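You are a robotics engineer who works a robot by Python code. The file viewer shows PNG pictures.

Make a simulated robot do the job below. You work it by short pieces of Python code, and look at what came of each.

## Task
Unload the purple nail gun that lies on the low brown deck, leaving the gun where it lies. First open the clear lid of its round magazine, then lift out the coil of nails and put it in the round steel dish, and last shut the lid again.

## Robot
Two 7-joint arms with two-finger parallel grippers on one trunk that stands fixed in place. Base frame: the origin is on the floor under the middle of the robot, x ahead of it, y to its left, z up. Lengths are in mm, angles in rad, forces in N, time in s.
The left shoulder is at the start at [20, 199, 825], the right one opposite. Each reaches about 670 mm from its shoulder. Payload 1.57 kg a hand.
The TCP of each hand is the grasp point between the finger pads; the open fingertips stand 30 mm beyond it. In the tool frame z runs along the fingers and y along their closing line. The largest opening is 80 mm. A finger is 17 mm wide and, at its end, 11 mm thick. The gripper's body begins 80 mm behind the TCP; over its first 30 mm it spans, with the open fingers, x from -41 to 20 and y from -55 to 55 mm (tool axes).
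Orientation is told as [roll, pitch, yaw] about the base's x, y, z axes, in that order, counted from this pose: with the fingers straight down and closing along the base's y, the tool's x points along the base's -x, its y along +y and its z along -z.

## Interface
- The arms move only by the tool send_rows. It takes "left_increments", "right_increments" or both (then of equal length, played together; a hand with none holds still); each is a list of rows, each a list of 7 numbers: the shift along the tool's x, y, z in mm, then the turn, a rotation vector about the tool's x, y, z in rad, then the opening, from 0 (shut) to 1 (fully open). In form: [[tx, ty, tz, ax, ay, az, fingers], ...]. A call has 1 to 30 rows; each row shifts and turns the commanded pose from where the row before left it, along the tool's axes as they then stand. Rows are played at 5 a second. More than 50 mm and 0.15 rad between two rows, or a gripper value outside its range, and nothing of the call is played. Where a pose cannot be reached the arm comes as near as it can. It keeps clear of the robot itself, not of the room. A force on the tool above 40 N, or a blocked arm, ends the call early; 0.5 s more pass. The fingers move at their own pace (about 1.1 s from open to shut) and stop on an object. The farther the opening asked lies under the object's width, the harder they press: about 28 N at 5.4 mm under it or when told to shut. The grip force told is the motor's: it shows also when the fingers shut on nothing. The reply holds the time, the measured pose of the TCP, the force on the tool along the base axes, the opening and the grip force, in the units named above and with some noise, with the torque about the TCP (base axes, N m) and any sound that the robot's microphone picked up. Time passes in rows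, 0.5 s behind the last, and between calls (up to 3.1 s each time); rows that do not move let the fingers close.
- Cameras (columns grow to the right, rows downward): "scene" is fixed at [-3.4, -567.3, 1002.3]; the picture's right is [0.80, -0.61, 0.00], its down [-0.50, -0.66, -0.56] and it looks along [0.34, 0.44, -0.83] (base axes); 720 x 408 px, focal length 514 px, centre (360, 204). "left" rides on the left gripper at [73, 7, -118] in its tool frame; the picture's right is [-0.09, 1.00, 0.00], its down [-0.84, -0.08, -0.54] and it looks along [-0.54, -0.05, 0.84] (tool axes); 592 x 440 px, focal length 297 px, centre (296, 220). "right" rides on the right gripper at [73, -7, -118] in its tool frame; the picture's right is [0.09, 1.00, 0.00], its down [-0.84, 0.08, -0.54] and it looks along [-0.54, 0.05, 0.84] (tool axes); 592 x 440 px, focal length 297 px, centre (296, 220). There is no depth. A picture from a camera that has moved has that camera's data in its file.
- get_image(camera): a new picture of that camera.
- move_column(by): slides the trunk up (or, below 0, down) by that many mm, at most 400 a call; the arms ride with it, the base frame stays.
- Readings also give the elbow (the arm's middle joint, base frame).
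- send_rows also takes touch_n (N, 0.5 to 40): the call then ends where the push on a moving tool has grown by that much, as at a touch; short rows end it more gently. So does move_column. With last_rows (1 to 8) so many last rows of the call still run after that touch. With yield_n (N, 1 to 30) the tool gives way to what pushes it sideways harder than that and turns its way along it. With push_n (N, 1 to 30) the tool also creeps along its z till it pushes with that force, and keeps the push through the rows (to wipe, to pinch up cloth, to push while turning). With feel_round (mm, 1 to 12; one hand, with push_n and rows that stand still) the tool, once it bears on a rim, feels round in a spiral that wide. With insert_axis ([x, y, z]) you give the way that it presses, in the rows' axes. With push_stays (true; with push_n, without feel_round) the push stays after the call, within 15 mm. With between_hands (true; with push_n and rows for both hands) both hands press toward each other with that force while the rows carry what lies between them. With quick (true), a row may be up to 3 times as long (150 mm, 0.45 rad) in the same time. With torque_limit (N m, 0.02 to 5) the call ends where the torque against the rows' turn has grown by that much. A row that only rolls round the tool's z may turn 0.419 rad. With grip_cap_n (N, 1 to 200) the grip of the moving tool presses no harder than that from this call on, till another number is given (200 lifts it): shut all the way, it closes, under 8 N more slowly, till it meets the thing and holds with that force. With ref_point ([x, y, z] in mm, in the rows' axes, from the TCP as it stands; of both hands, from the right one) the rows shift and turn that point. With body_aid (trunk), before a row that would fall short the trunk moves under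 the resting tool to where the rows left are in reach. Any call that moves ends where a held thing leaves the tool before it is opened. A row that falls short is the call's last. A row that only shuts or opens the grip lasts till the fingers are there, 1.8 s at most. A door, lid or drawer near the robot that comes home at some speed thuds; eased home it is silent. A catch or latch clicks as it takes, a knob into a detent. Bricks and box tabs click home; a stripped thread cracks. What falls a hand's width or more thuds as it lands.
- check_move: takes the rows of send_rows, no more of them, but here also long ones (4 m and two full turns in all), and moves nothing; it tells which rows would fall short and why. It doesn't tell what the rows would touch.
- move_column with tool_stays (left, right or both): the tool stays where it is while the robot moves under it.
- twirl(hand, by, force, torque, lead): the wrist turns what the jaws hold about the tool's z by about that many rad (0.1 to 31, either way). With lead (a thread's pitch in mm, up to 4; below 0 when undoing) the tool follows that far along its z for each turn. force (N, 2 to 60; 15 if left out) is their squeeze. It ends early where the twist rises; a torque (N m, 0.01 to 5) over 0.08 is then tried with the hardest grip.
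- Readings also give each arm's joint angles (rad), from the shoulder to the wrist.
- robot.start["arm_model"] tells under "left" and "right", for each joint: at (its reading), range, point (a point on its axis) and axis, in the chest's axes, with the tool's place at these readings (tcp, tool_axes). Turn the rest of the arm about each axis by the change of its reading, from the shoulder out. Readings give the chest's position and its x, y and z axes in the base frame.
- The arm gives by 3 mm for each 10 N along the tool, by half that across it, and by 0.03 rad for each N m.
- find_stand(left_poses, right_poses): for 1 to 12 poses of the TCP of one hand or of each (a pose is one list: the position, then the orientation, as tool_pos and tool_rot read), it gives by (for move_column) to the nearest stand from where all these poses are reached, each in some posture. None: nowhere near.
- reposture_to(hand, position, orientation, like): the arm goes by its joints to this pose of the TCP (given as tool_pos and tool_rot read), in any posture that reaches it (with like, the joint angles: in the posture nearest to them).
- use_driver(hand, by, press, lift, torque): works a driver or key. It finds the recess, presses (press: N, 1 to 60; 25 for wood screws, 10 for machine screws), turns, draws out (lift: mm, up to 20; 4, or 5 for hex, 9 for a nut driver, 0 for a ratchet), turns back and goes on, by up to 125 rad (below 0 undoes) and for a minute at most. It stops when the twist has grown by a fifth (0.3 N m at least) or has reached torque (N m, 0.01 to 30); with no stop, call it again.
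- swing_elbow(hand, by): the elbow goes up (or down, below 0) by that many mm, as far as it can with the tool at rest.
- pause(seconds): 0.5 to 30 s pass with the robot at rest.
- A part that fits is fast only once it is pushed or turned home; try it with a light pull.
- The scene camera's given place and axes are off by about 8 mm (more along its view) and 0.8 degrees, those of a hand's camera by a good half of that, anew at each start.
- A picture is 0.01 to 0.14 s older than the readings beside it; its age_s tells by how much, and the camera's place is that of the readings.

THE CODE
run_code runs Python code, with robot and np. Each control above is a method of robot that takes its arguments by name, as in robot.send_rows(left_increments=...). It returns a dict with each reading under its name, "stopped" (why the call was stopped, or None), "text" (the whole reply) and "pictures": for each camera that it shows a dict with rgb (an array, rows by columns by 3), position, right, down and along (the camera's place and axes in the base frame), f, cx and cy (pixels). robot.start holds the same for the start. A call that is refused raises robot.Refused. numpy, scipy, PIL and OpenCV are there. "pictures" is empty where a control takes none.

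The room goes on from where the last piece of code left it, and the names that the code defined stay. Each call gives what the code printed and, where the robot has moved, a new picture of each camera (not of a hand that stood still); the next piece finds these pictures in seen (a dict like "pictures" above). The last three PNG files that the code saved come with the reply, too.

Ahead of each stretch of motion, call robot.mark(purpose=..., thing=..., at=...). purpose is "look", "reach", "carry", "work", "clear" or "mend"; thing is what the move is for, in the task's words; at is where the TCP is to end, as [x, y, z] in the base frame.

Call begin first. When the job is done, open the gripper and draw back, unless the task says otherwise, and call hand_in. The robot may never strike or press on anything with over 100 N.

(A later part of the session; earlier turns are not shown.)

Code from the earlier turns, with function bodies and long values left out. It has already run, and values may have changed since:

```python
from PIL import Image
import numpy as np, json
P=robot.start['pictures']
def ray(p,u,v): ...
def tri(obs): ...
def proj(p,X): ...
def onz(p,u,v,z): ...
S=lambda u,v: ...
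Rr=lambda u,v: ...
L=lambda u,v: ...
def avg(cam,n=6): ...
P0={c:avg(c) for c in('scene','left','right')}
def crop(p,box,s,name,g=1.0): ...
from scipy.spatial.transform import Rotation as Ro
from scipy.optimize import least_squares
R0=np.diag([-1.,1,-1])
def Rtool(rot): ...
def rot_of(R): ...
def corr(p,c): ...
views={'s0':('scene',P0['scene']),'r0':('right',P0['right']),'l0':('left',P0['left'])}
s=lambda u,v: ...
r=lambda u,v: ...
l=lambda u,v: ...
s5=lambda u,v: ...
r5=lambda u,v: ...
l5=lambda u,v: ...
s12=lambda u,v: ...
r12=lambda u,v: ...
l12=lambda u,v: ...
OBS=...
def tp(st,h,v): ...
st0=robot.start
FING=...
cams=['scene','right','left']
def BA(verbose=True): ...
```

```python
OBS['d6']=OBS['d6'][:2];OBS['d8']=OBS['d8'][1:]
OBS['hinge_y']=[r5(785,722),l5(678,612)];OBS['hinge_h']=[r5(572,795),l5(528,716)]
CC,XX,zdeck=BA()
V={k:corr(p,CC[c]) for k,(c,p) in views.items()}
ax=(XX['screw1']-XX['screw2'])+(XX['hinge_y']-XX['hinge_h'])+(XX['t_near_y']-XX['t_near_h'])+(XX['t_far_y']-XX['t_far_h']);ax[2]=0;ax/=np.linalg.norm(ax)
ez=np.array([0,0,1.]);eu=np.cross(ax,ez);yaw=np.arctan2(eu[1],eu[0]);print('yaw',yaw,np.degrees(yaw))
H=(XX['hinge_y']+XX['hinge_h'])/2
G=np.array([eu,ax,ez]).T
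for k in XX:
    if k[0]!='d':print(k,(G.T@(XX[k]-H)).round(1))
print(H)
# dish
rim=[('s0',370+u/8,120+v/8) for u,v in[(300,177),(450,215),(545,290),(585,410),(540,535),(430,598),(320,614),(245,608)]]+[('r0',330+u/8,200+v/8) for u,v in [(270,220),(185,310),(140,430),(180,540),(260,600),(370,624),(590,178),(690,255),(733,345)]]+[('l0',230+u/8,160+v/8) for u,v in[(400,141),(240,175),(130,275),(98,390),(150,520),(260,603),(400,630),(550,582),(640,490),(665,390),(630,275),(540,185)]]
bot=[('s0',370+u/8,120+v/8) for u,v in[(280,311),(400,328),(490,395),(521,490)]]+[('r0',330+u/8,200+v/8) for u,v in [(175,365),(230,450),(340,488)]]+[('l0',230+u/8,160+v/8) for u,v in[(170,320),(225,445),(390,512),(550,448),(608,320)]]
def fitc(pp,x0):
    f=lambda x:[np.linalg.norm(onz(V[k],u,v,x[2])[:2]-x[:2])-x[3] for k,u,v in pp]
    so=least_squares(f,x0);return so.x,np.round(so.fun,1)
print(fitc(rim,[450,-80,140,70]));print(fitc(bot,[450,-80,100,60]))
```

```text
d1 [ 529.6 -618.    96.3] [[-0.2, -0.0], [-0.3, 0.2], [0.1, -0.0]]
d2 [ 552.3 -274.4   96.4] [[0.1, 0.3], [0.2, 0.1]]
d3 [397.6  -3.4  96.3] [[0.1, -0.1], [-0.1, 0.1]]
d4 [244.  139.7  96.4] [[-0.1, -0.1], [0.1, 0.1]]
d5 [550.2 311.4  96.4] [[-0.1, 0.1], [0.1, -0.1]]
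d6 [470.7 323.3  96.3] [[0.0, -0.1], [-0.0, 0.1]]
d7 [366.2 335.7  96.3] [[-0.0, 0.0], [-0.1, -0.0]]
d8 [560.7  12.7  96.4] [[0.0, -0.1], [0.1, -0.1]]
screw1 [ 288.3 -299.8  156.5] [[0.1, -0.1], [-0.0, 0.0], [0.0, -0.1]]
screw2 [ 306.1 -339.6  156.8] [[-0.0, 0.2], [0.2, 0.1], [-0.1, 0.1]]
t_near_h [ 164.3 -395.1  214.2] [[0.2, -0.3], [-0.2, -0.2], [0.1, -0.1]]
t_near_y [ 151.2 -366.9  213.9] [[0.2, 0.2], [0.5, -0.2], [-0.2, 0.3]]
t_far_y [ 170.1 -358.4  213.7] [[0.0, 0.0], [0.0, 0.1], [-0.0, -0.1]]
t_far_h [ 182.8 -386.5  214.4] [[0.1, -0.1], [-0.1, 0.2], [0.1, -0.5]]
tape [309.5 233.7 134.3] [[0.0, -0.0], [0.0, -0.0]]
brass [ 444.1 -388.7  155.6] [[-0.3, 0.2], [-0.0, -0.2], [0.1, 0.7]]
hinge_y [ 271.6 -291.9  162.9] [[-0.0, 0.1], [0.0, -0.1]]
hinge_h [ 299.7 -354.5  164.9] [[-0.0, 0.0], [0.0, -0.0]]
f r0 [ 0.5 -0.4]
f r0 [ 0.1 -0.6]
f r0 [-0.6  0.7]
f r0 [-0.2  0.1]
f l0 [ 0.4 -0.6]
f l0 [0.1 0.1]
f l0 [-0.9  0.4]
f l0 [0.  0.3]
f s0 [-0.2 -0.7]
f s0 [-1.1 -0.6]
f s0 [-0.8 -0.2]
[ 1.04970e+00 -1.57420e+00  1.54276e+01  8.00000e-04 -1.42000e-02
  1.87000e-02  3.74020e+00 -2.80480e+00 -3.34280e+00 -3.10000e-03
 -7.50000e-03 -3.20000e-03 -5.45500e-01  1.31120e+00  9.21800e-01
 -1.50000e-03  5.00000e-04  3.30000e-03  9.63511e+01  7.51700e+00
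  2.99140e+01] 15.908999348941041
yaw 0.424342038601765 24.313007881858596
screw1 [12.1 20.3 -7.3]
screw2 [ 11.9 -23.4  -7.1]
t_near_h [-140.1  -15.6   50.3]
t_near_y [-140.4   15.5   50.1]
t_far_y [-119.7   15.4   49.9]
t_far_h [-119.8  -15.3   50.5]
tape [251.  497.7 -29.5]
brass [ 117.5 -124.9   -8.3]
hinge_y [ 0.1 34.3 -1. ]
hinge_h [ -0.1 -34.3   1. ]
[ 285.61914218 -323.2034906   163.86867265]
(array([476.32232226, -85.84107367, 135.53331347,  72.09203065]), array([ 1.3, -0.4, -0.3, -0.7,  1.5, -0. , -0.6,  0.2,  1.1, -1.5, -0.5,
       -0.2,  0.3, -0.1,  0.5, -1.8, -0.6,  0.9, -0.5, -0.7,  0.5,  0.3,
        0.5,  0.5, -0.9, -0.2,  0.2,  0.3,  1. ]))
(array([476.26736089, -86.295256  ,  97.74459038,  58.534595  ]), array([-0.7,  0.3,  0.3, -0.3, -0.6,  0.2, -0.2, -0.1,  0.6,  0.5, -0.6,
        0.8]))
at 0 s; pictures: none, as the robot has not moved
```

```python
import cv2
from PIL import ImageDraw
def W(u,v,z): return H+G@np.array([u,v,z],float)
def rect(p,fn,ar,br,sc=6,g=.7,step=10):
    A=np.arange(ar[0],ar[1],1/sc);B=np.arange(br[1],br[0],-1/sc)
    aa,bb=np.meshgrid(A,B)
    o=fn(0,0);da=fn(1,0)-o;db=fn(0,1)-o
    X=o+aa.reshape(-1,1)*da+bb.reshape(-1,1)*db
    uv=proj(p,X)-.5
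    a=(255*(np.clip(np.asarray(p['rgb'],float),0,255)/255)**g).astype(np.float32)
    im=cv2.remap(a,uv[:,0].reshape(aa.shape).astype(np.float32),uv[:,1].reshape(aa.shape).astype(np.float32),cv2.INTER_CUBIC)
    im=Image.fromarray(np.clip(im,0,255).astype(np.uint8));d=ImageDraw.Draw(im)
    for x in range(int(np.ceil(ar[0]/step))*step,ar[1],step):
        d.text(((x-ar[0])*sc,0),str(x),fill=(255,255,0))
        for y in range(int(np.ceil(br[0]/step))*step,br[1],step):
            X_,Y_=(x-ar[0])*sc,(br[1]-y)*sc;d.ellipse([X_-1,Y_-1,X_+1,Y_+1],fill=(0,255,255))
    for y in range(int(np.ceil(br[0]/step))*step,br[1],step): d.text((0,(br[1]-y)*sc-5),str(y),fill=(255,255,0))
    return im
rect(V['l0'],lambda a,b:W(a,38,b),(-170,30),(-80,90)).save('a.png')
rect(V['r0'],lambda a,b:W(a,b,50),(-170,30),(-70,70)).save('b.png')
rect(V['s0'],lambda a,b:W(a,b,0),(-260,60),(-160,120),sc=4).save('c.png')
```

```text
at 0 s; pictures: a.png, b.png, c.png
```

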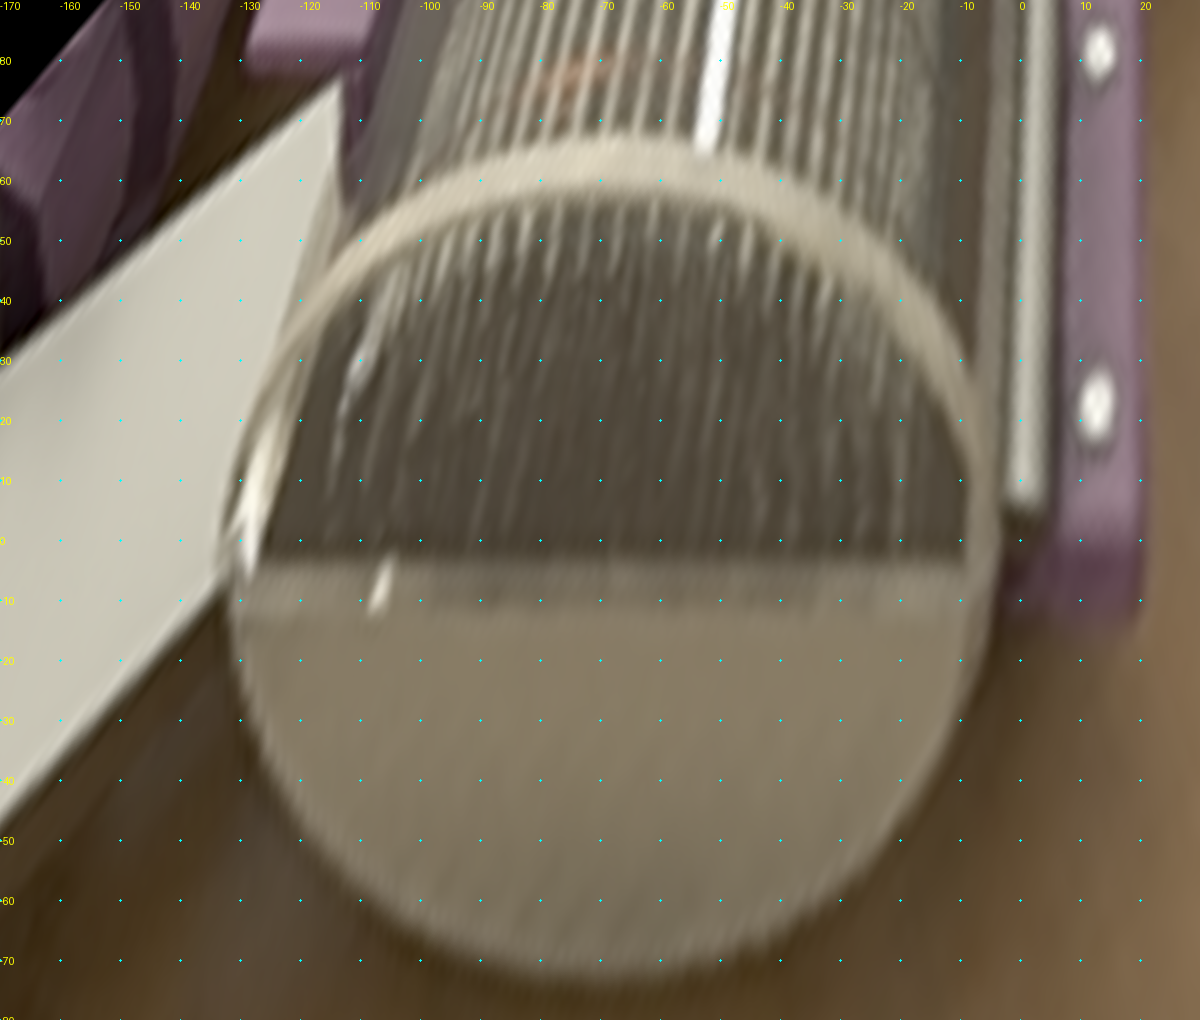

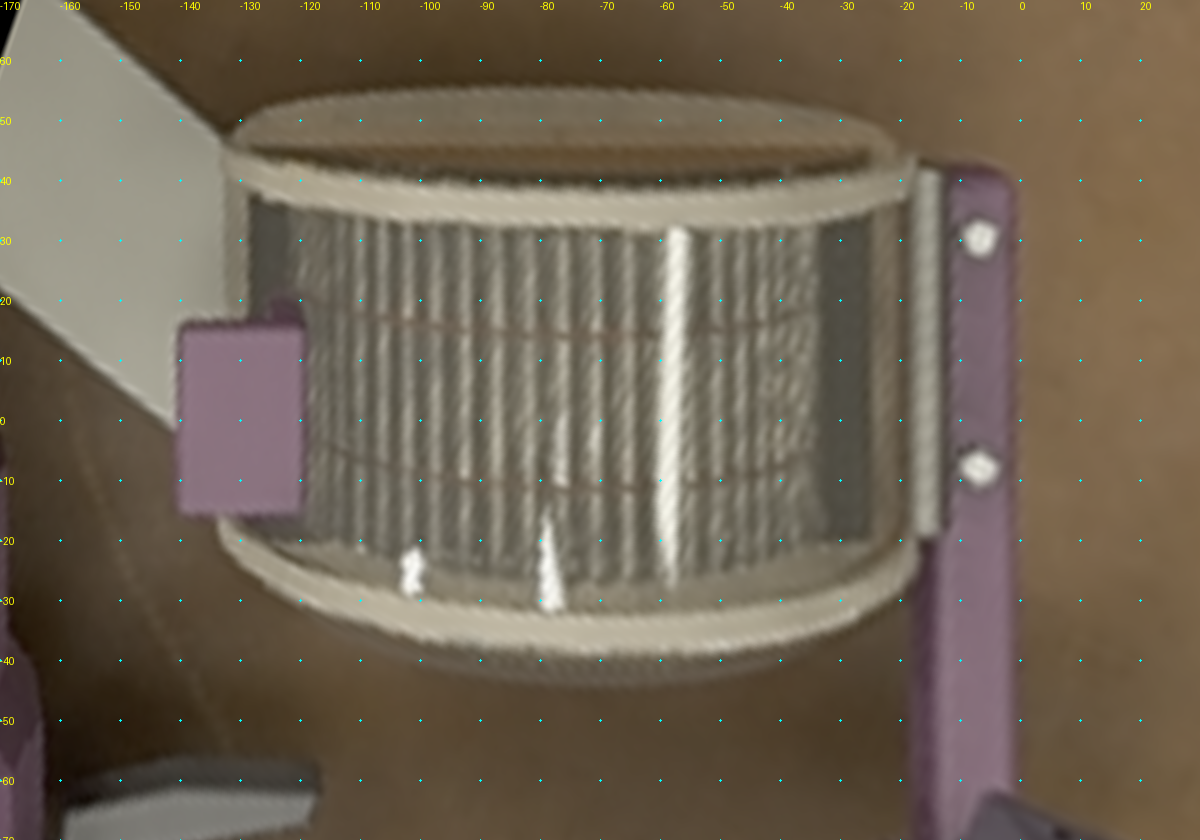

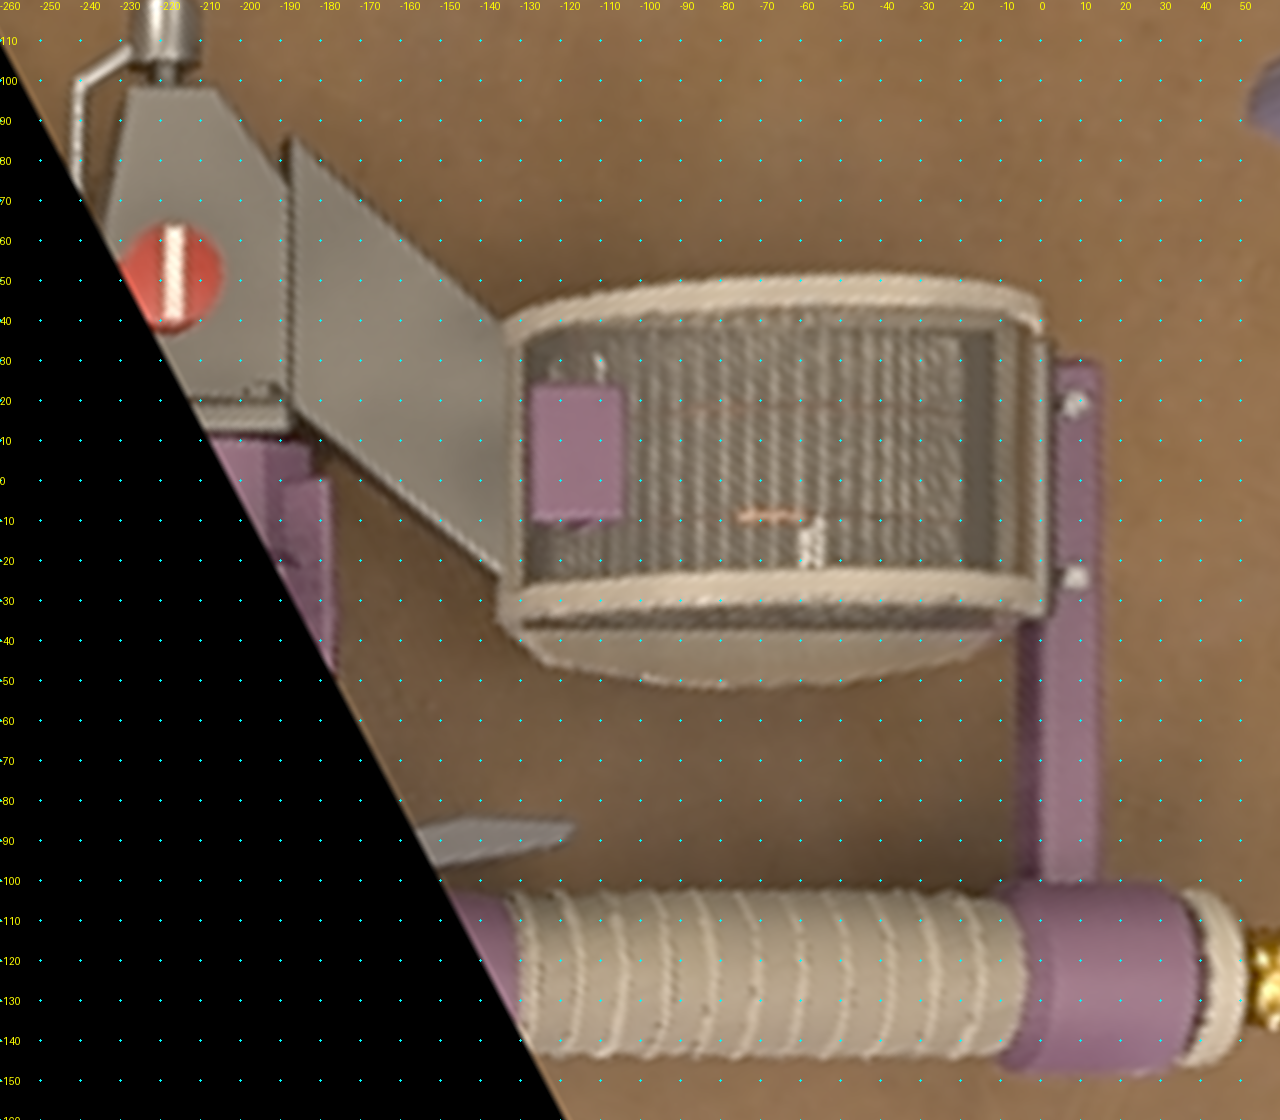

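```python
def Rt(t,yw=None): return Rtool([0,-np.radians(t),yaw if yw is None else yw])
def lidpt(a,u=-130,z=48,v=0):
    c,s_=np.cos(np.radians(a)),np.sin(np.radians(a))
    return W(u*c+z*s_,v,-u*s_+z*c)
def pose(p,R): return list(map(float,p))+list(map(float,rot_of(R)))
def tabpose(a,t,d=21):
    R=Rt(t);return lidpt(a)-R[:,2]*d,R
dish=np.array([476.3,-86,98.])
tests={'tab35':tabpose(0,35),'tab25':tabpose(0,25),'tab0':tabpose(0,0),'o110-15':tabpose(110,-15),'o110-25':tabpose(110,-25),'o125-10':tabpose(125,-10),'o140-0':tabpose(140,0),'coil':(W(-68,0,35),Rt(0)),'coil20':(W(-80,0,35),Rt(20))}
for t in(0,10,20,30,40):
    R=Rt(t,.25);tests['dish%d'%t]=(dish+[0,0,50]-R[:,2]*45,R)
for k,(p,R) in tests.items():
    o=robot.find_stand(right_poses=[pose(p,R)]);print(k,p.round(),o['text'][:200])
```

```text
tab35 [ 156. -382.  229.] by: -100.0
tab25 [ 159. -380.  231.] by: -100.0
tab0 [ 167. -377.  233.] by: -100.0
o110-15 [ 372. -284.  290.] by: None
o110-25 [ 375. -283.  289.] by: None
o125-10 [ 393. -275.  264.] by: None
o140-0 [ 404. -269.  232.] by: None
coil [ 224. -351.  199.] by: -100.0
coil20 [ 213. -356.  199.] by: -100.0
dish0 [476. -86. 193.] by: None
dish10 [469. -88. 192.] by: None
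dish20 [461. -90. 190.] by: None
dish30 [454. -92. 187.] by: None
dish40 [448. -93. 182.] by: None
at 0 s; pictures: scene
```

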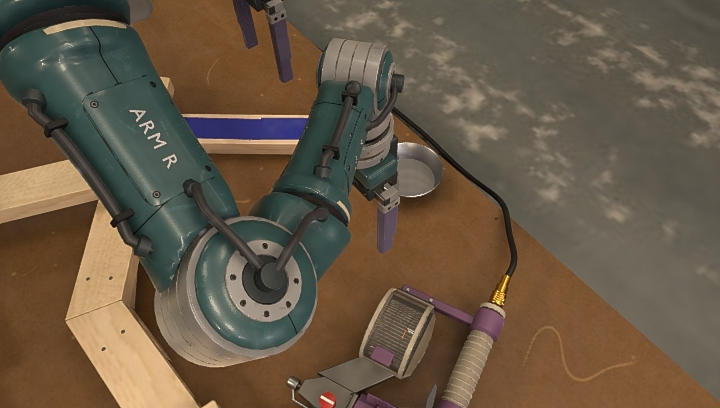

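```python
AM=robot.start['arm_model']
def fk(q,h='right',chest=(0.7,0,624.4)):
    m=AM[h];R=np.eye(3);t=np.zeros(3);pts=[]
    for i in range(7):
        p=np.array(m['point'][i]);pts.append(R@p+t+chest)
        a=np.array(m['axis'][i]);a=a/np.linalg.norm(a)
        Ri=Ro.from_rotvec(a*(q[i]-m['at'][i])).as_matrix()
        t=t+R@(p-Ri@p);R=R@Ri
    return R@np.array(m['tcp'])+t+chest,R@np.array(m['tool_axes']).T,np.array(pts)
q=np.array(AM['right']['at'])
for e in(0.035,.1,.2,.3,.4,.5,.6,.8,1.0):
    q2=q.copy();q2[3]=e;p,R,pts=fk(q2);print(e,np.linalg.norm(pts[5]-pts[1]).round(1))
sh=np.array([20.7,-198.9,624.4])
wd=lambda p,R:np.linalg.norm(p-R[:,2]*210-sh)
for a in(80,90,100,110,120,135,150):
    print(a,[(t,int(wd(*tabpose(a,t)))) for t in(-15,-10,-5,0,10,20,30)])
for yw in(.24,.42):
  for dd in (20,35,45,55):
    print(yw,dd,[(t,int(wd(dish+[0,0,50]-Rt(t,yw)[:,2]*dd,Rt(t,yw)))) for t in(10,20,30,40,45,50,60)])
for t in(30,40,45,50):
  for dd in(45,60):
    R=Rt(t,.25);p=dish+[0,0,50]-R[:,2]*dd;print(t,dd,robot.find_stand(right_poses=[pose(p,R)])['text'])
for a,t in[(100,0),(110,0),(110,10),(120,10),(120,20)]:print(a,t,robot.find_stand(right_poses=[pose(*tabpose(a,t))])['text'])
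```

```text
0.035 460.9
0.1 462.1
0.2 463.0
0.3 462.7
0.4 461.3
0.5 458.7
0.6 455.0
0.8 444.2
1.0 429.0
80 [(-15, 367), (-10, 351), (-5, 336), (0, 322), (10, 298), (20, 281), (30, 273)]
90 [(-15, 387), (-10, 370), (-5, 355), (0, 340), (10, 315), (20, 296), (30, 285)]
100 [(-15, 406), (-10, 390), (-5, 374), (0, 359), (10, 332), (20, 312), (30, 300)]
110 [(-15, 426), (-10, 409), (-5, 393), (0, 378), (10, 350), (20, 329), (30, 316)]
120 [(-15, 445), (-10, 428), (-5, 412), (0, 396), (10, 369), (20, 347), (30, 334)]
135 [(-15, 472), (-10, 454), (-5, 438), (0, 422), (10, 395), (20, 374), (30, 361)]
150 [(-15, 494), (-10, 477), (-5, 461), (0, 445), (10, 419), (20, 399), (30, 387)]
0.24 20 [(10, 496), (20, 469), (30, 449), (40, 439), (45, 438), (50, 440), (60, 451)]
0.24 35 [(10, 487), (20, 457), (30, 436), (40, 425), (45, 423), (50, 425), (60, 437)]
0.24 45 [(10, 481), (20, 449), (30, 426), (40, 415), (45, 413), (50, 415), (60, 428)]
0.24 55 [(10, 475), (20, 441), (30, 417), (40, 405), (45, 403), (50, 405), (60, 419)]
0.42 20 [(10, 497), (20, 470), (30, 451), (40, 442), (45, 441), (50, 443), (60, 454)]
0.42 35 [(10, 487), (20, 458), (30, 438), (40, 427), (45, 426), (50, 428), (60, 441)]
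0.42 45 [(10, 481), (20, 450), (30, 429), (40, 417), (45, 416), (50, 419), (60, 432)]
0.42 55 [(10, 475), (20, 443), (30, 419), (40, 408), (45, 407), (50, 409), (60, 423)]
30 45 by: None
30 60 by: None
40 45 by: None
40 60 by: None
45 45 by: None
45 60 by: None
50 45 by: None
50 60 by: None
100 0 by: -100.0
110 0 by: -100.0
110 10 by: -100.0
120 10 by: -100.0
120 20 by: -100.0
at 0 s; pictures: scene
```

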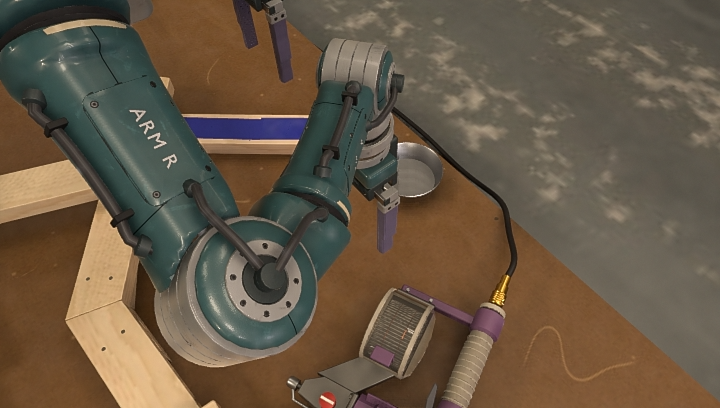

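```python
for z in(200,150,120,100,80,60,40,20,0):
    print(z,robot.find_stand(right_poses=[pose([100,-300,z],Rt(0))])['text'],int(wd(np.array([100,-300,z]),Rt(0))))
for dz in(0,20,40,60,80,100,150):
    R=Rt(40,.25);p=dish+[0,0,50+dz]-R[:,2]*50;print(dz,robot.find_stand(right_poses=[pose(p,R)])['text'],int(wd(p,R)))
for t in(40,50):
  for dz in (0,50,100):
    R=Rt(t,-.55);p=dish+[0,0,50+dz]-R[:,2]*50;print('left',t,dz,robot.find_stand(left_poses=[pose(p,R)])['text'],np.linalg.norm(p-R[:,2]*210-sh*[1,-1,1]))
```

```text
200 by: -100.0 249
150 by: -100.0 293
120 by: -100.0 321
100 by: -100.0 339
80 by: None 358
60 by: None 376
40 by: None 395
20 by: None 414
0 by: None 433
0 by: None 410
20 by: None 396
40 by: None 384
60 by: -100.0 372
80 by: -100.0 360
100 by: -100.0 350
150 by: -100.0 327
left 40 0 by: None 462.52074782495737
left 40 50 by: None 434.3991225700752
left 40 100 by: None 410.4628524126692
left 50 0 by: None 458.280069021977
left 50 50 by: None 426.13741858071796
left 50 100 by: None 397.7003612853376
at 0 s; pictures: scene
```

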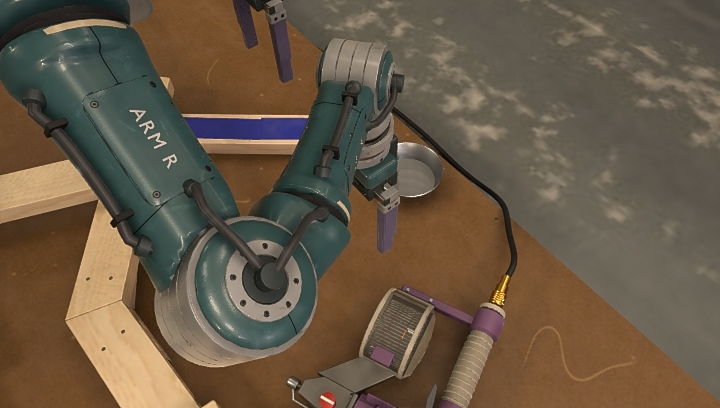

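```python
robot.mark(purpose='reach',thing='clear lid of the magazine',at=[203.5,-284.6,282])
st=robot.move_column(by=-193)
print(st['text'])
```

```text
time_s: 2.9
left_tool_pos: [239.9, -27.9, 348.5]
left_tool_rot: [-0.001, 0.001, -0.003]
left_contact_force: [0.8, -0.8, 0.9]
left_ft_torque: [0.05, 0.0, 0.01]
left_opening: 80.2
left_grip_force: 0.1
left_joint angles: [0.836, 0.014, -1.187, 1.82, 0.871, -2.012, 1.494]
left_elbow: [204.4, 178.7, 478.8]
right_tool_pos: [202.1, -285.5, 282.2]
right_tool_rot: [-0.001, 0.001, 0.002]
right_contact_force: [0.5, -0.1, 0.5]
right_ft_torque: [-0.02, -0.01, 0.02]
right_opening: 79.9
right_grip_force: 0.1
right_joint angles: [-0.241, 1.058, -0.182, 2.257, 0.908, -1.574, 0.667]
right_elbow: [15.5, -403.3, 508.5]
trunk travel left (down, up): [-7.0, 1233.0]
chest position: [0.9, -0.0, 632.5]
chest axes: [[1.0, 0.0, 0.0001], [0.0, 1.0, -0.0001], [-0.0001, 0.0001, 1.0]]
at 3 s; pictures: scene, right, left
```

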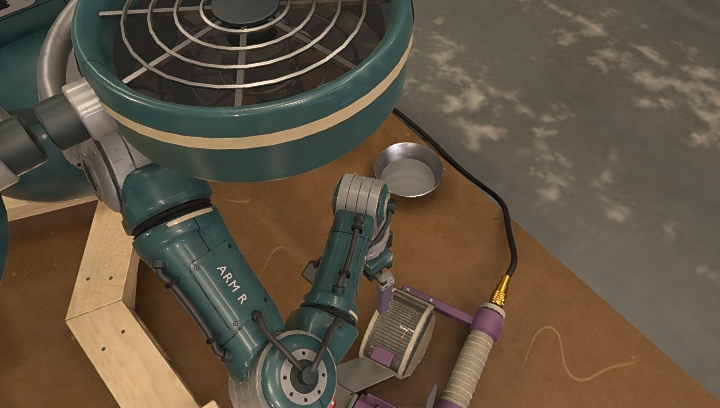

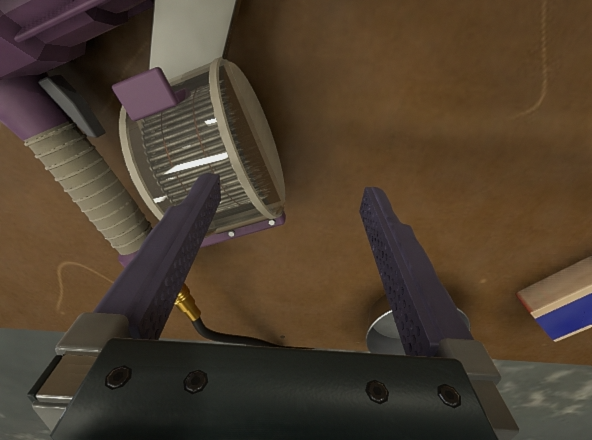

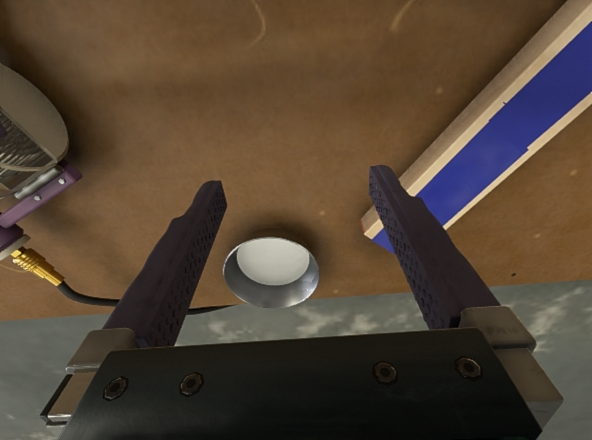

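```python
P1={c:avg(c,4) for c in('scene','left','right')}
o=robot.get_image(camera='right');print({k:v for k,v in o.items() if k!='pictures'})
for c in P1: print(c,P1[c]['position'],seen[c]['position'])
views['r1']=('right',P1['right']);views['l1']=('left',P1['left'])
V={k:corr(p,CC[c]) for k,(c,p) in views.items()}
for k in XX: print(k,proj(V['r1'],XX[k]).round(1),proj(V['l1'],XX[k]).round(1))
crop(P1['right'],(100,50,300,250),6,'a.png',.7)
crop(P1['right'],(0,0,592,360),3,'b.png',.7)
crop(P1['left'],(0,0,592,360),3,'c.png',.7)
```

```text
{'stopped': None, 'text': 'taken', 'taken': ''}
scene [  -3.4 -567.3 1002.3] [  -3.4 -567.3 1002.3]
left [167.4 -17.1 466.4] [167.4 -17.1 466.4]
right [ 129.2 -291.   399.5] [ 129.2 -291.   399.5]
d1 [ 61.3 313.9] [-15.3 302.3]
d2 [281.5 337.6] [173.8 298.3]
d3 [482.1 281.6] [321.  212.3]
d4 [662.  193.5] [438.1  89. ]
d5 [620.9 359.2] [512.8 274. ]
d6 [662.5 330.4] [536.2 235.2]
d7 [728.1 283.3] [572.4 171.6]
d8 [449.8 351.8] [334.9 290.6]
screw1 [270.6 223. ] [ 60.3 179.8]
screw2 [230.3 234.5] [ 35.9 196.6]
t_near_h [109.4  87.8] [-192.1   76.7]
t_near_y [154.9  67.9] [-174.5   53.3]
t_far_y [174.5 104.3] [-141.    79.8]
t_far_h [130.8 121.4] [-160.   100.8]
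tape [728.8 265.4] [525.6 147.4]
brass [194.3 319.4] [ 58.7 283. ]
hinge_y [279.2 212.6] [ 55.3 167.8]
hinge_h [213.2 232.8] [ 15.2 196.2]
at 3 s; pictures: a.png, b.png, c.png
```

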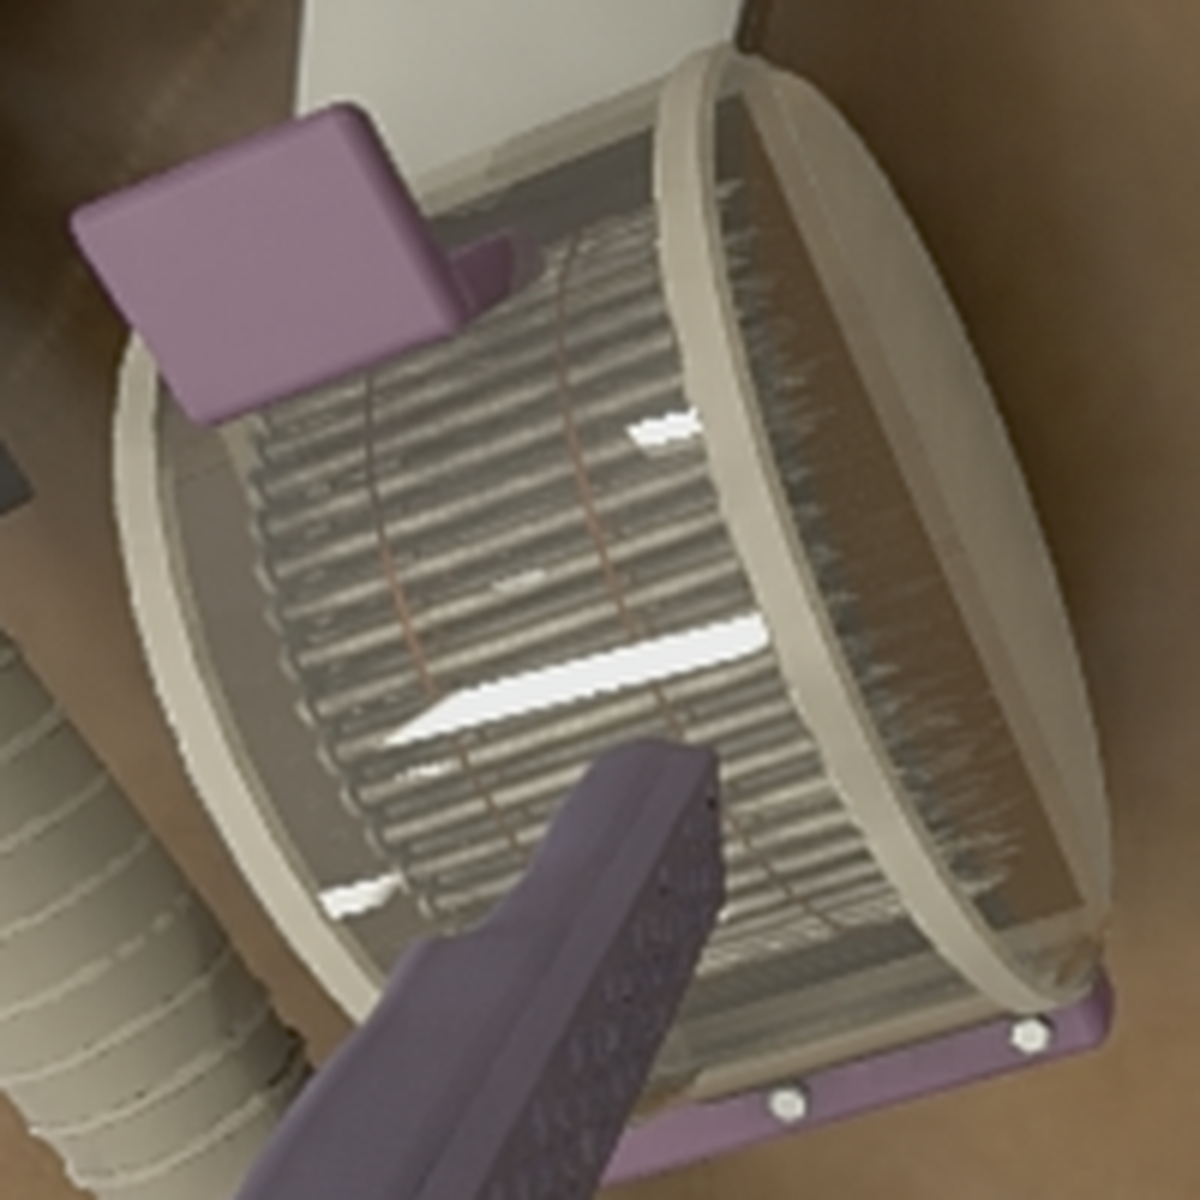

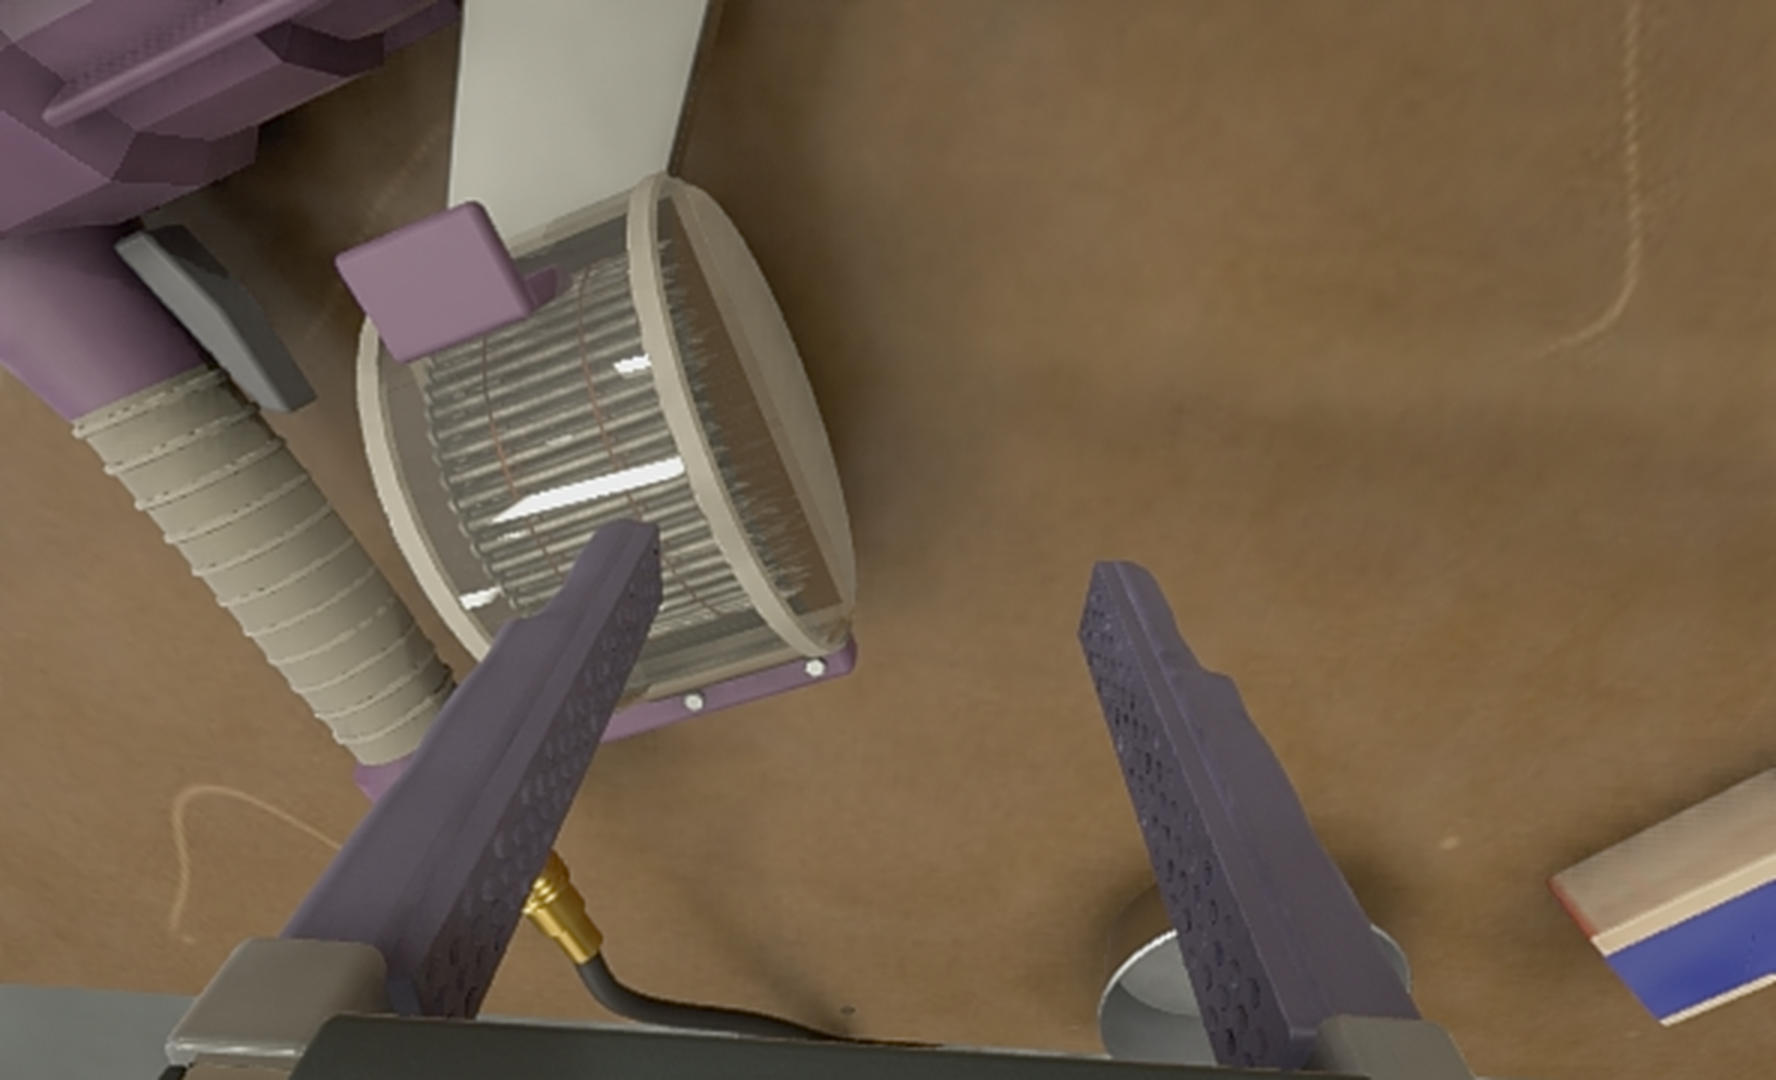

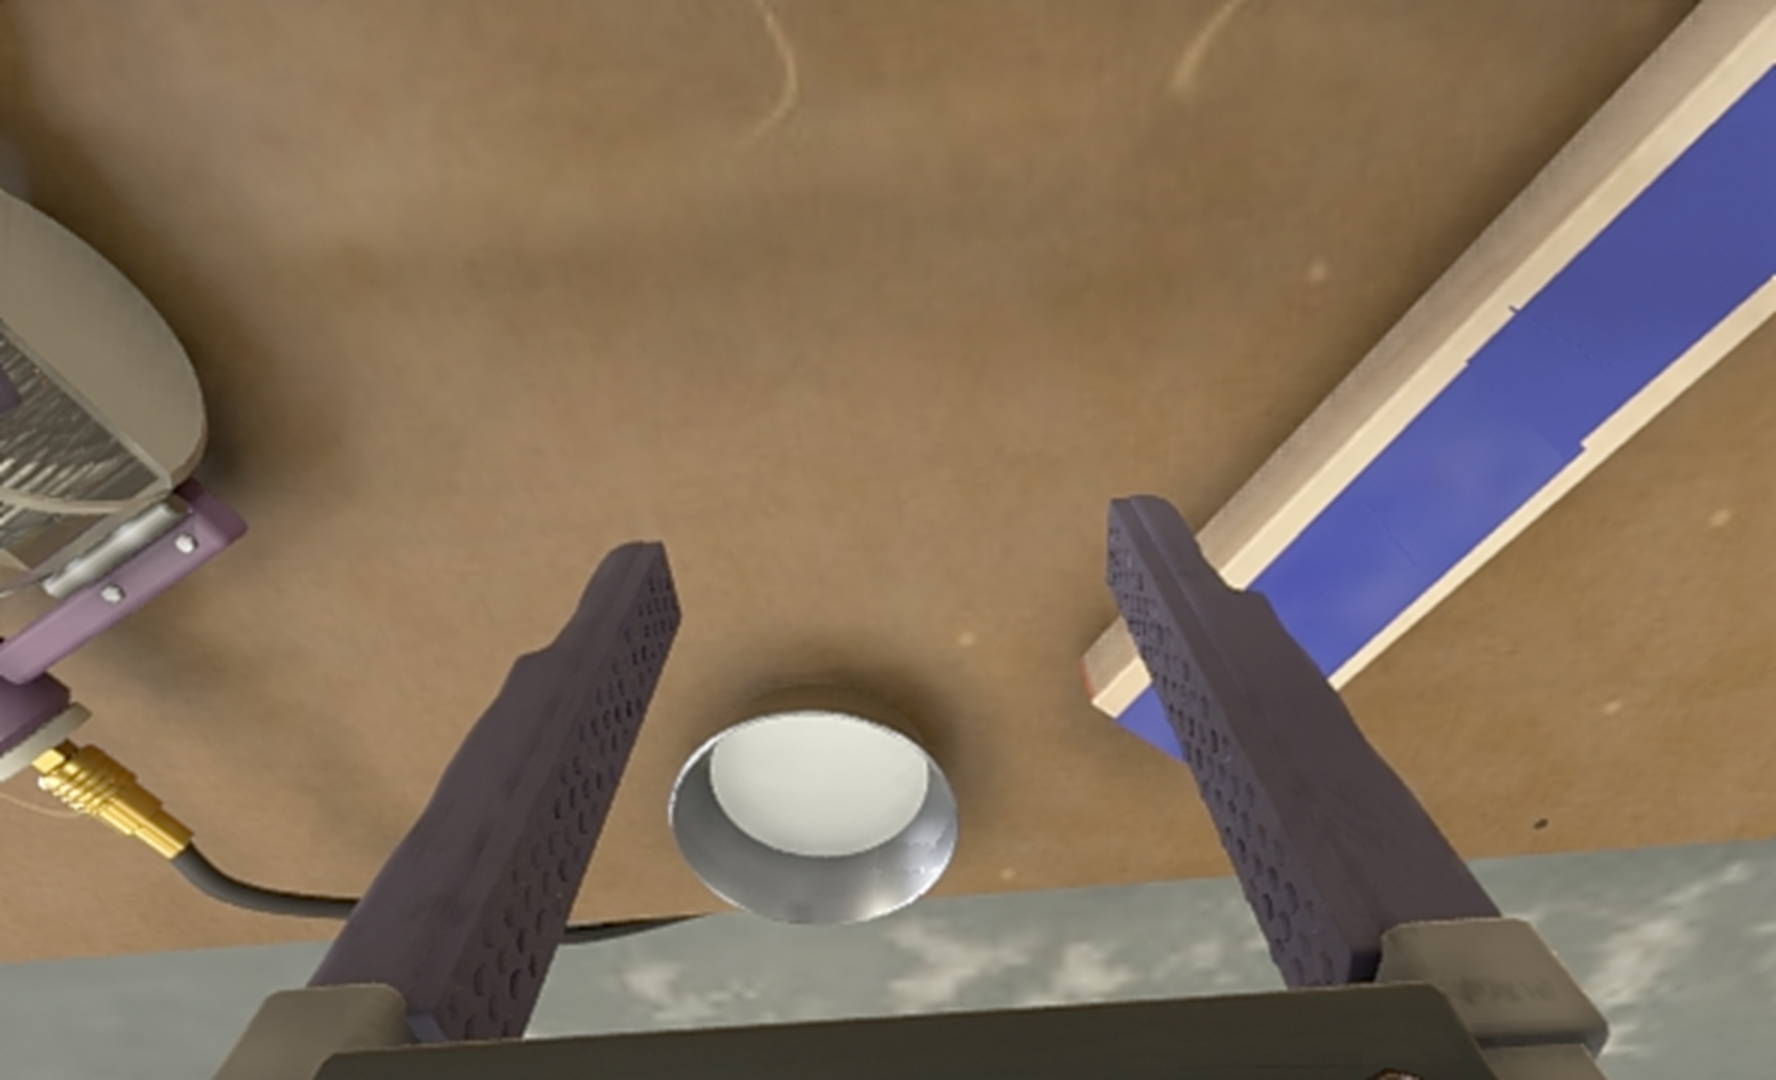

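```python
r1=lambda u,v:('r1',u/3,v/3);l1=lambda u,v:('l1',u/3,v/3);r16=lambda u,v:('r1',100+u/6,50+v/6)
for k,o in {'d1':[r1(187,940)],'d2':[r1(847,1010)],'d3':[r1(1450,843),l1(967,639)],'d4':[l1(1318,270)],'d5':[l1(1541,824)],'d6':[l1(1612,708)],'d7':[l1(1720,517)],'d8':[l1(1007,874)],
 'screw1':[r16(1030,1035),l1(185,543)],'screw2':[r16(788,1104),l1(113,594)],'tape':[l1(1582,444)],'brass':[r1(591,958),l1(183,848)],
 't_near_h':[r16(68,218)],'t_near_y':[r16(342,100)],'t_far_y':[r16(455,328)],'t_far_h':[r16(198,430)]}.items(): OBS[k]+=o
CC,XX,zdeck=BA()
V={k:corr(p,CC[c]) for k,(c,p) in views.items()}
for k in XX:
    if k[0]!='d':print(k,(G.T@(XX[k]-H)).round(1))
def cur(st,h='right'): return np.array(st[h+'_tool_pos'],float),Rtool(st[h+'_tool_rot'])
def mkrows(p,R,way):
    rows=[]
    for p2,R2,g in way:
        rows.append([*map(float,R.T@(p2-p)),*map(float,Ro.from_matrix(R.T@R2).as_rotvec()),float(g)]);p,R=p2,R2
    return rows
def ease(n):
    x=np.arange(1,n+1)/n;return x*x*(3-2*x)*.7+.3*x
def bez(pts,s_):
    pts=[np.array(p,float) for p in pts]
    while len(pts)>1: pts=[a*(1-s_)+b*s_ for a,b in zip(pts,pts[1:])]
    return pts[0]
def slerp(R,R2,s_): return R@Ro.from_rotvec(Ro.from_matrix(R.T@R2).as_rotvec()*s_).as_matrix()
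def path(pts,R,R2,g,g2,n): return [(bez(pts,s_),slerp(R,R2,s_),g+(g2-g)*s_) for s_ in ease(n)]
def brief(st):
    print({k:st[k] for k in st if k.startswith('right') or k in('stopped','time_s','chest position') or not(k.startswith('left') or k in('text','pictures','chest axes','trunk travel left (down, up)'))})
p,R=cur(st)
pg,Rg=tabpose(0,32,49)
way=path([p,pg],R,Rg,1,.6,8)+[(*tabpose(0,32),.6)]+[(*tabpose(a,32-a*.42),0) for a in range(10,121,10)]
print(robot.check_move(right_increments=mkrows(p,R,way))['text'])
```

```text
d1 [ 527.6 -616.6   96.4] [[-0.5, -0.1], [0.0, 0.2], [-0.2, -0.2], [-0.4, 0.7]]
d2 [ 551.9 -273.9   96.6] [[-0.1, 0.4], [0.4, -0.1], [-0.2, 0.6]]
d3 [399.2  -1.5  96.7] [[0.4, -0.2], [0.4, 0.2], [-0.3, 0.3], [-0.2, -0.3]]
d4 [246.2 141.9  96.7] [[-0.2, -0.3], [0.5, 0.3], [-0.1, -0.1]]
d5 [554.7 314.2  96.7] [[-0.1, 0.1], [0.5, 0.2], [-0.3, -0.3]]
d6 [474.8 326.4  96.7] [[0.0, -0.1], [0.5, 0.4], [-0.4, -0.3]]
d7 [369.4 338.7  96.7] [[0.5, 0.2], [0.2, 0.1], [-0.2, -0.2]]
d8 [563.1  13.7  96.7] [[0.3, 0.0], [0.4, -0.1], [-0.1, -0.5]]
screw1 [ 288.8 -298.7  155.5] [[0.2, -0.1], [0.1, -0.0], [0.2, 0.1], [-0.1, 0.2], [-0.1, -0.5]]
screw2 [ 306.9 -338.8  155.2] [[0.3, 0.3], [0.3, 0.1], [0.2, 0.4], [0.1, 0.2], [-0.2, -0.7]]
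t_near_h [ 163.8 -394.3  212.3] [[0.0, 0.1], [-0.1, -0.7], [-0.0, -0.2], [0.1, 0.5]]
t_near_y [ 150.8 -365.9  212.1] [[0.1, 0.5], [0.6, -0.7], [-0.2, 0.1], [-0.0, 0.3]]
t_far_y [ 170.2 -357.5  212.8] [[0.1, -0.1], [-0.0, 0.2], [-0.2, 0.3], [0.2, -0.3]]
t_far_h [ 182.8 -385.4  213.1] [[0.1, -0.2], [0.1, 0.3], [0.1, -0.1], [-0.1, -0.2]]
tape [310.2 233.4 139. ] [[-0.2, -0.2], [0.2, -0.2], [-0.3, 0.1]]
brass [ 444.9 -387.5  153.7] [[-0.3, -0.0], [0.7, -0.3], [0.9, 0.7], [-0.9, -0.5], [-0.2, 0.4]]
hinge_y [ 271.9 -290.9  162.2] [[0.0, -0.1], [-0.0, 0.1]]
hinge_h [ 299.9 -353.8  163.8] [[0.0, -0.1], [-0.0, 0.1]]
f r0 [ 0.2 -0.5]
f r0 [-0.  -0.7]
f r0 [-1.  -0.3]
f r0 [-0.4 -0.8]
f l0 [0.6 0.2]
f l0 [0.5 0.8]
f l0 [-0.8  0.6]
f l0 [0.2 0.4]
f s0 [-0.6 -0.4]
f s0 [-1.5 -0.7]
f s0 [-0.7 -1. ]
[ 1.22750e+00  2.65320e+00  1.57353e+01  6.20000e-03 -1.44000e-02
  2.19000e-02  3.64650e+00 -2.52110e+00 -3.55200e+00 -3.50000e-03
 -6.60000e-03  2.30000e-03 -1.03650e+00  6.61000e-01  6.44600e-01
 -4.50000e-03  2.10000e-03  8.00000e-03  9.66773e+01  7.52400e+00
  2.98168e+01] 48.786466268706064
screw1 [13.  21.  -8.4]
screw2 [ 12.9 -23.   -8.7]
t_near_h [-140.3  -14.6   48.4]
t_near_y [-140.4   16.6   48.2]
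t_far_y [-119.3   16.3   48.9]
t_far_h [-119.3  -14.4   49.3]
tape [251.5 497.1 -24.9]
brass [ 118.7 -124.2  -10.1]
hinge_y [ 0.8 35.1 -1.7]
hinge_h [  0.4 -33.8  -0.1]
every row is in reach
at 3 s; pictures: scene
```

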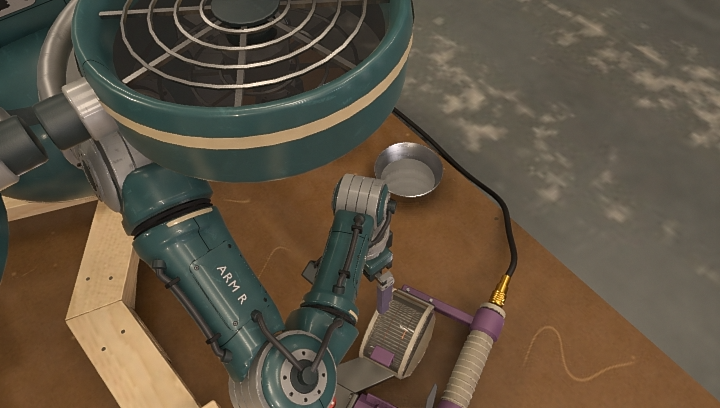

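```python
H=W(.5,.8,-1.5)
# tool pose from a hand camera's picture
def camM(p):
    M=np.array([p['right'],p['down'],p['along']],float).T;U,_,Vt=np.linalg.svd(M);return U@Vt
p0,Rr0=cur(robot.start);Mc=Rr0.T@camM(P['right']);oc=Rr0.T@(np.array(P['right']['position'])-p0);print(oc)
def toolfrom(pic):
    R=camM(pic)@Mc.T;return np.array(pic['position'])-R@oc,R
p,R=toolfrom(P1['right']);print(p,rot_of(R))
pg,Rg=tabpose(0,32,46)
robot.mark(purpose='reach',thing='tab of the clear lid',at=tabpose(0,32)[0].tolist())
st=robot.send_rows(right_increments=mkrows(p,R,path([p,pg-Rg[:,2]*25,pg],R,Rg,1,.6,9)))
cmd=(pg,Rg);brief(st);print(pg,rot_of(Rg))
```

```text
[  74.33051446   -6.53455746 -117.03232108]
[ 203.25106317 -284.13008886  282.30983674] [0.00147954 0.00225933 0.00219025]
{'stopped': None, 'time_s': 5.5, 'right_tool_pos': [143.3, -387.1, 248.9], 'right_tool_rot': [-0.005, -0.56, 0.427], 'right_contact_force': [0.2, -0.5, 0.2], 'right_ft_torque': [-0.02, -0.04, 0.01], 'right_opening': 47.0, 'right_grip_force': 0.1, 'right_joint angles': [-1.021, 0.52, 0.702, 1.895, 1.421, -0.913, -1.073], 'right_elbow': [-141.6, -330.3, 511.8], "right joints allow a turn about the tool's z of": [4.712, -1.92], 'chest position': [0.8, 0.1, 632.1]}
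[ 145.06079347 -385.82858181  249.37888507] [ 0.         -0.55850536  0.42434204]
at 6 s; pictures: scene, right
```

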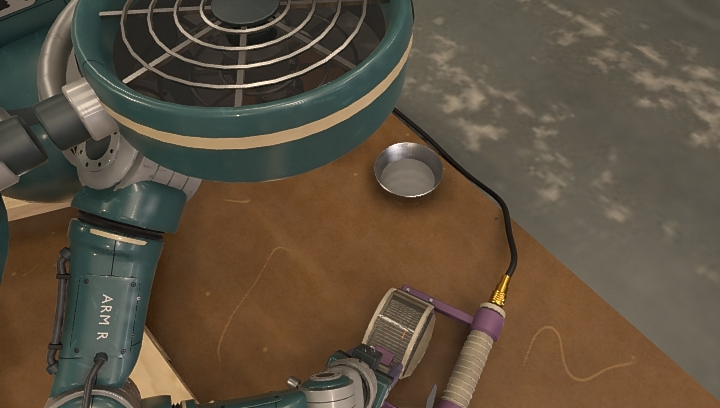

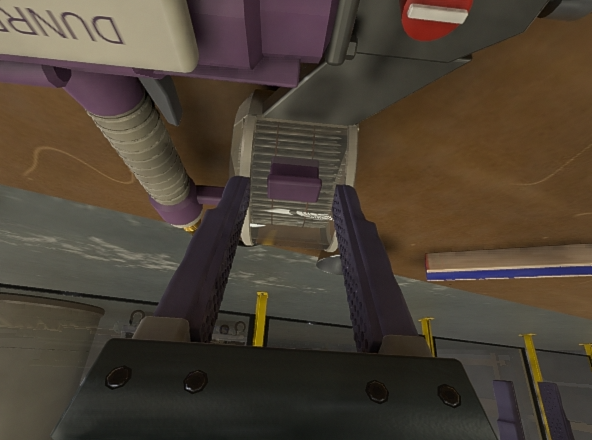

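```python
oc=np.array([73.,-7,-118])
P2=avg('right',3);print(toolfrom(P2)[0],rot_of(toolfrom(P2)[1]), list(st['pictures']))
views['r2']=('right',P2);V['r2']=corr(P2,CC['right'])
def over(p,box,sc,lines,name,g=.6):
    im=crop(p,box,sc,name,g);d=ImageDraw.Draw(im)
    for pts,col in lines:
        uv=(proj(p,np.array(pts))-box[:2])*sc;d.line([tuple(x) for x in uv],fill=col,width=1)
    im.save(name)
def lidlines(a):
    L=[([lidpt(a,u,50,v) for u,v in[(-140.8,-15.4),(-140.8,15.4),(-119.8,15.4),(-119.8,-15.4),(-140.8,-15.4)]],(255,255,0))]
    th=np.linspace(0,np.pi,30)
    for v in(-37,37): L.append(([lidpt(a,-68.5+65*np.cos(t),-1+65*np.sin(t),v) for t in th],(0,255,255)))
    L.append(([W(0,-34,0),W(0,34,0)],(255,0,0)))
    return L
over(V['r2'],(200,80,400,280),6,lidlines(0),'a.png')
```

```text
[ 142.57431662 -385.63976227  245.53747957] [-0.00239509 -0.56040873  0.42392015] []
at 6 s; pictures: a.png
```

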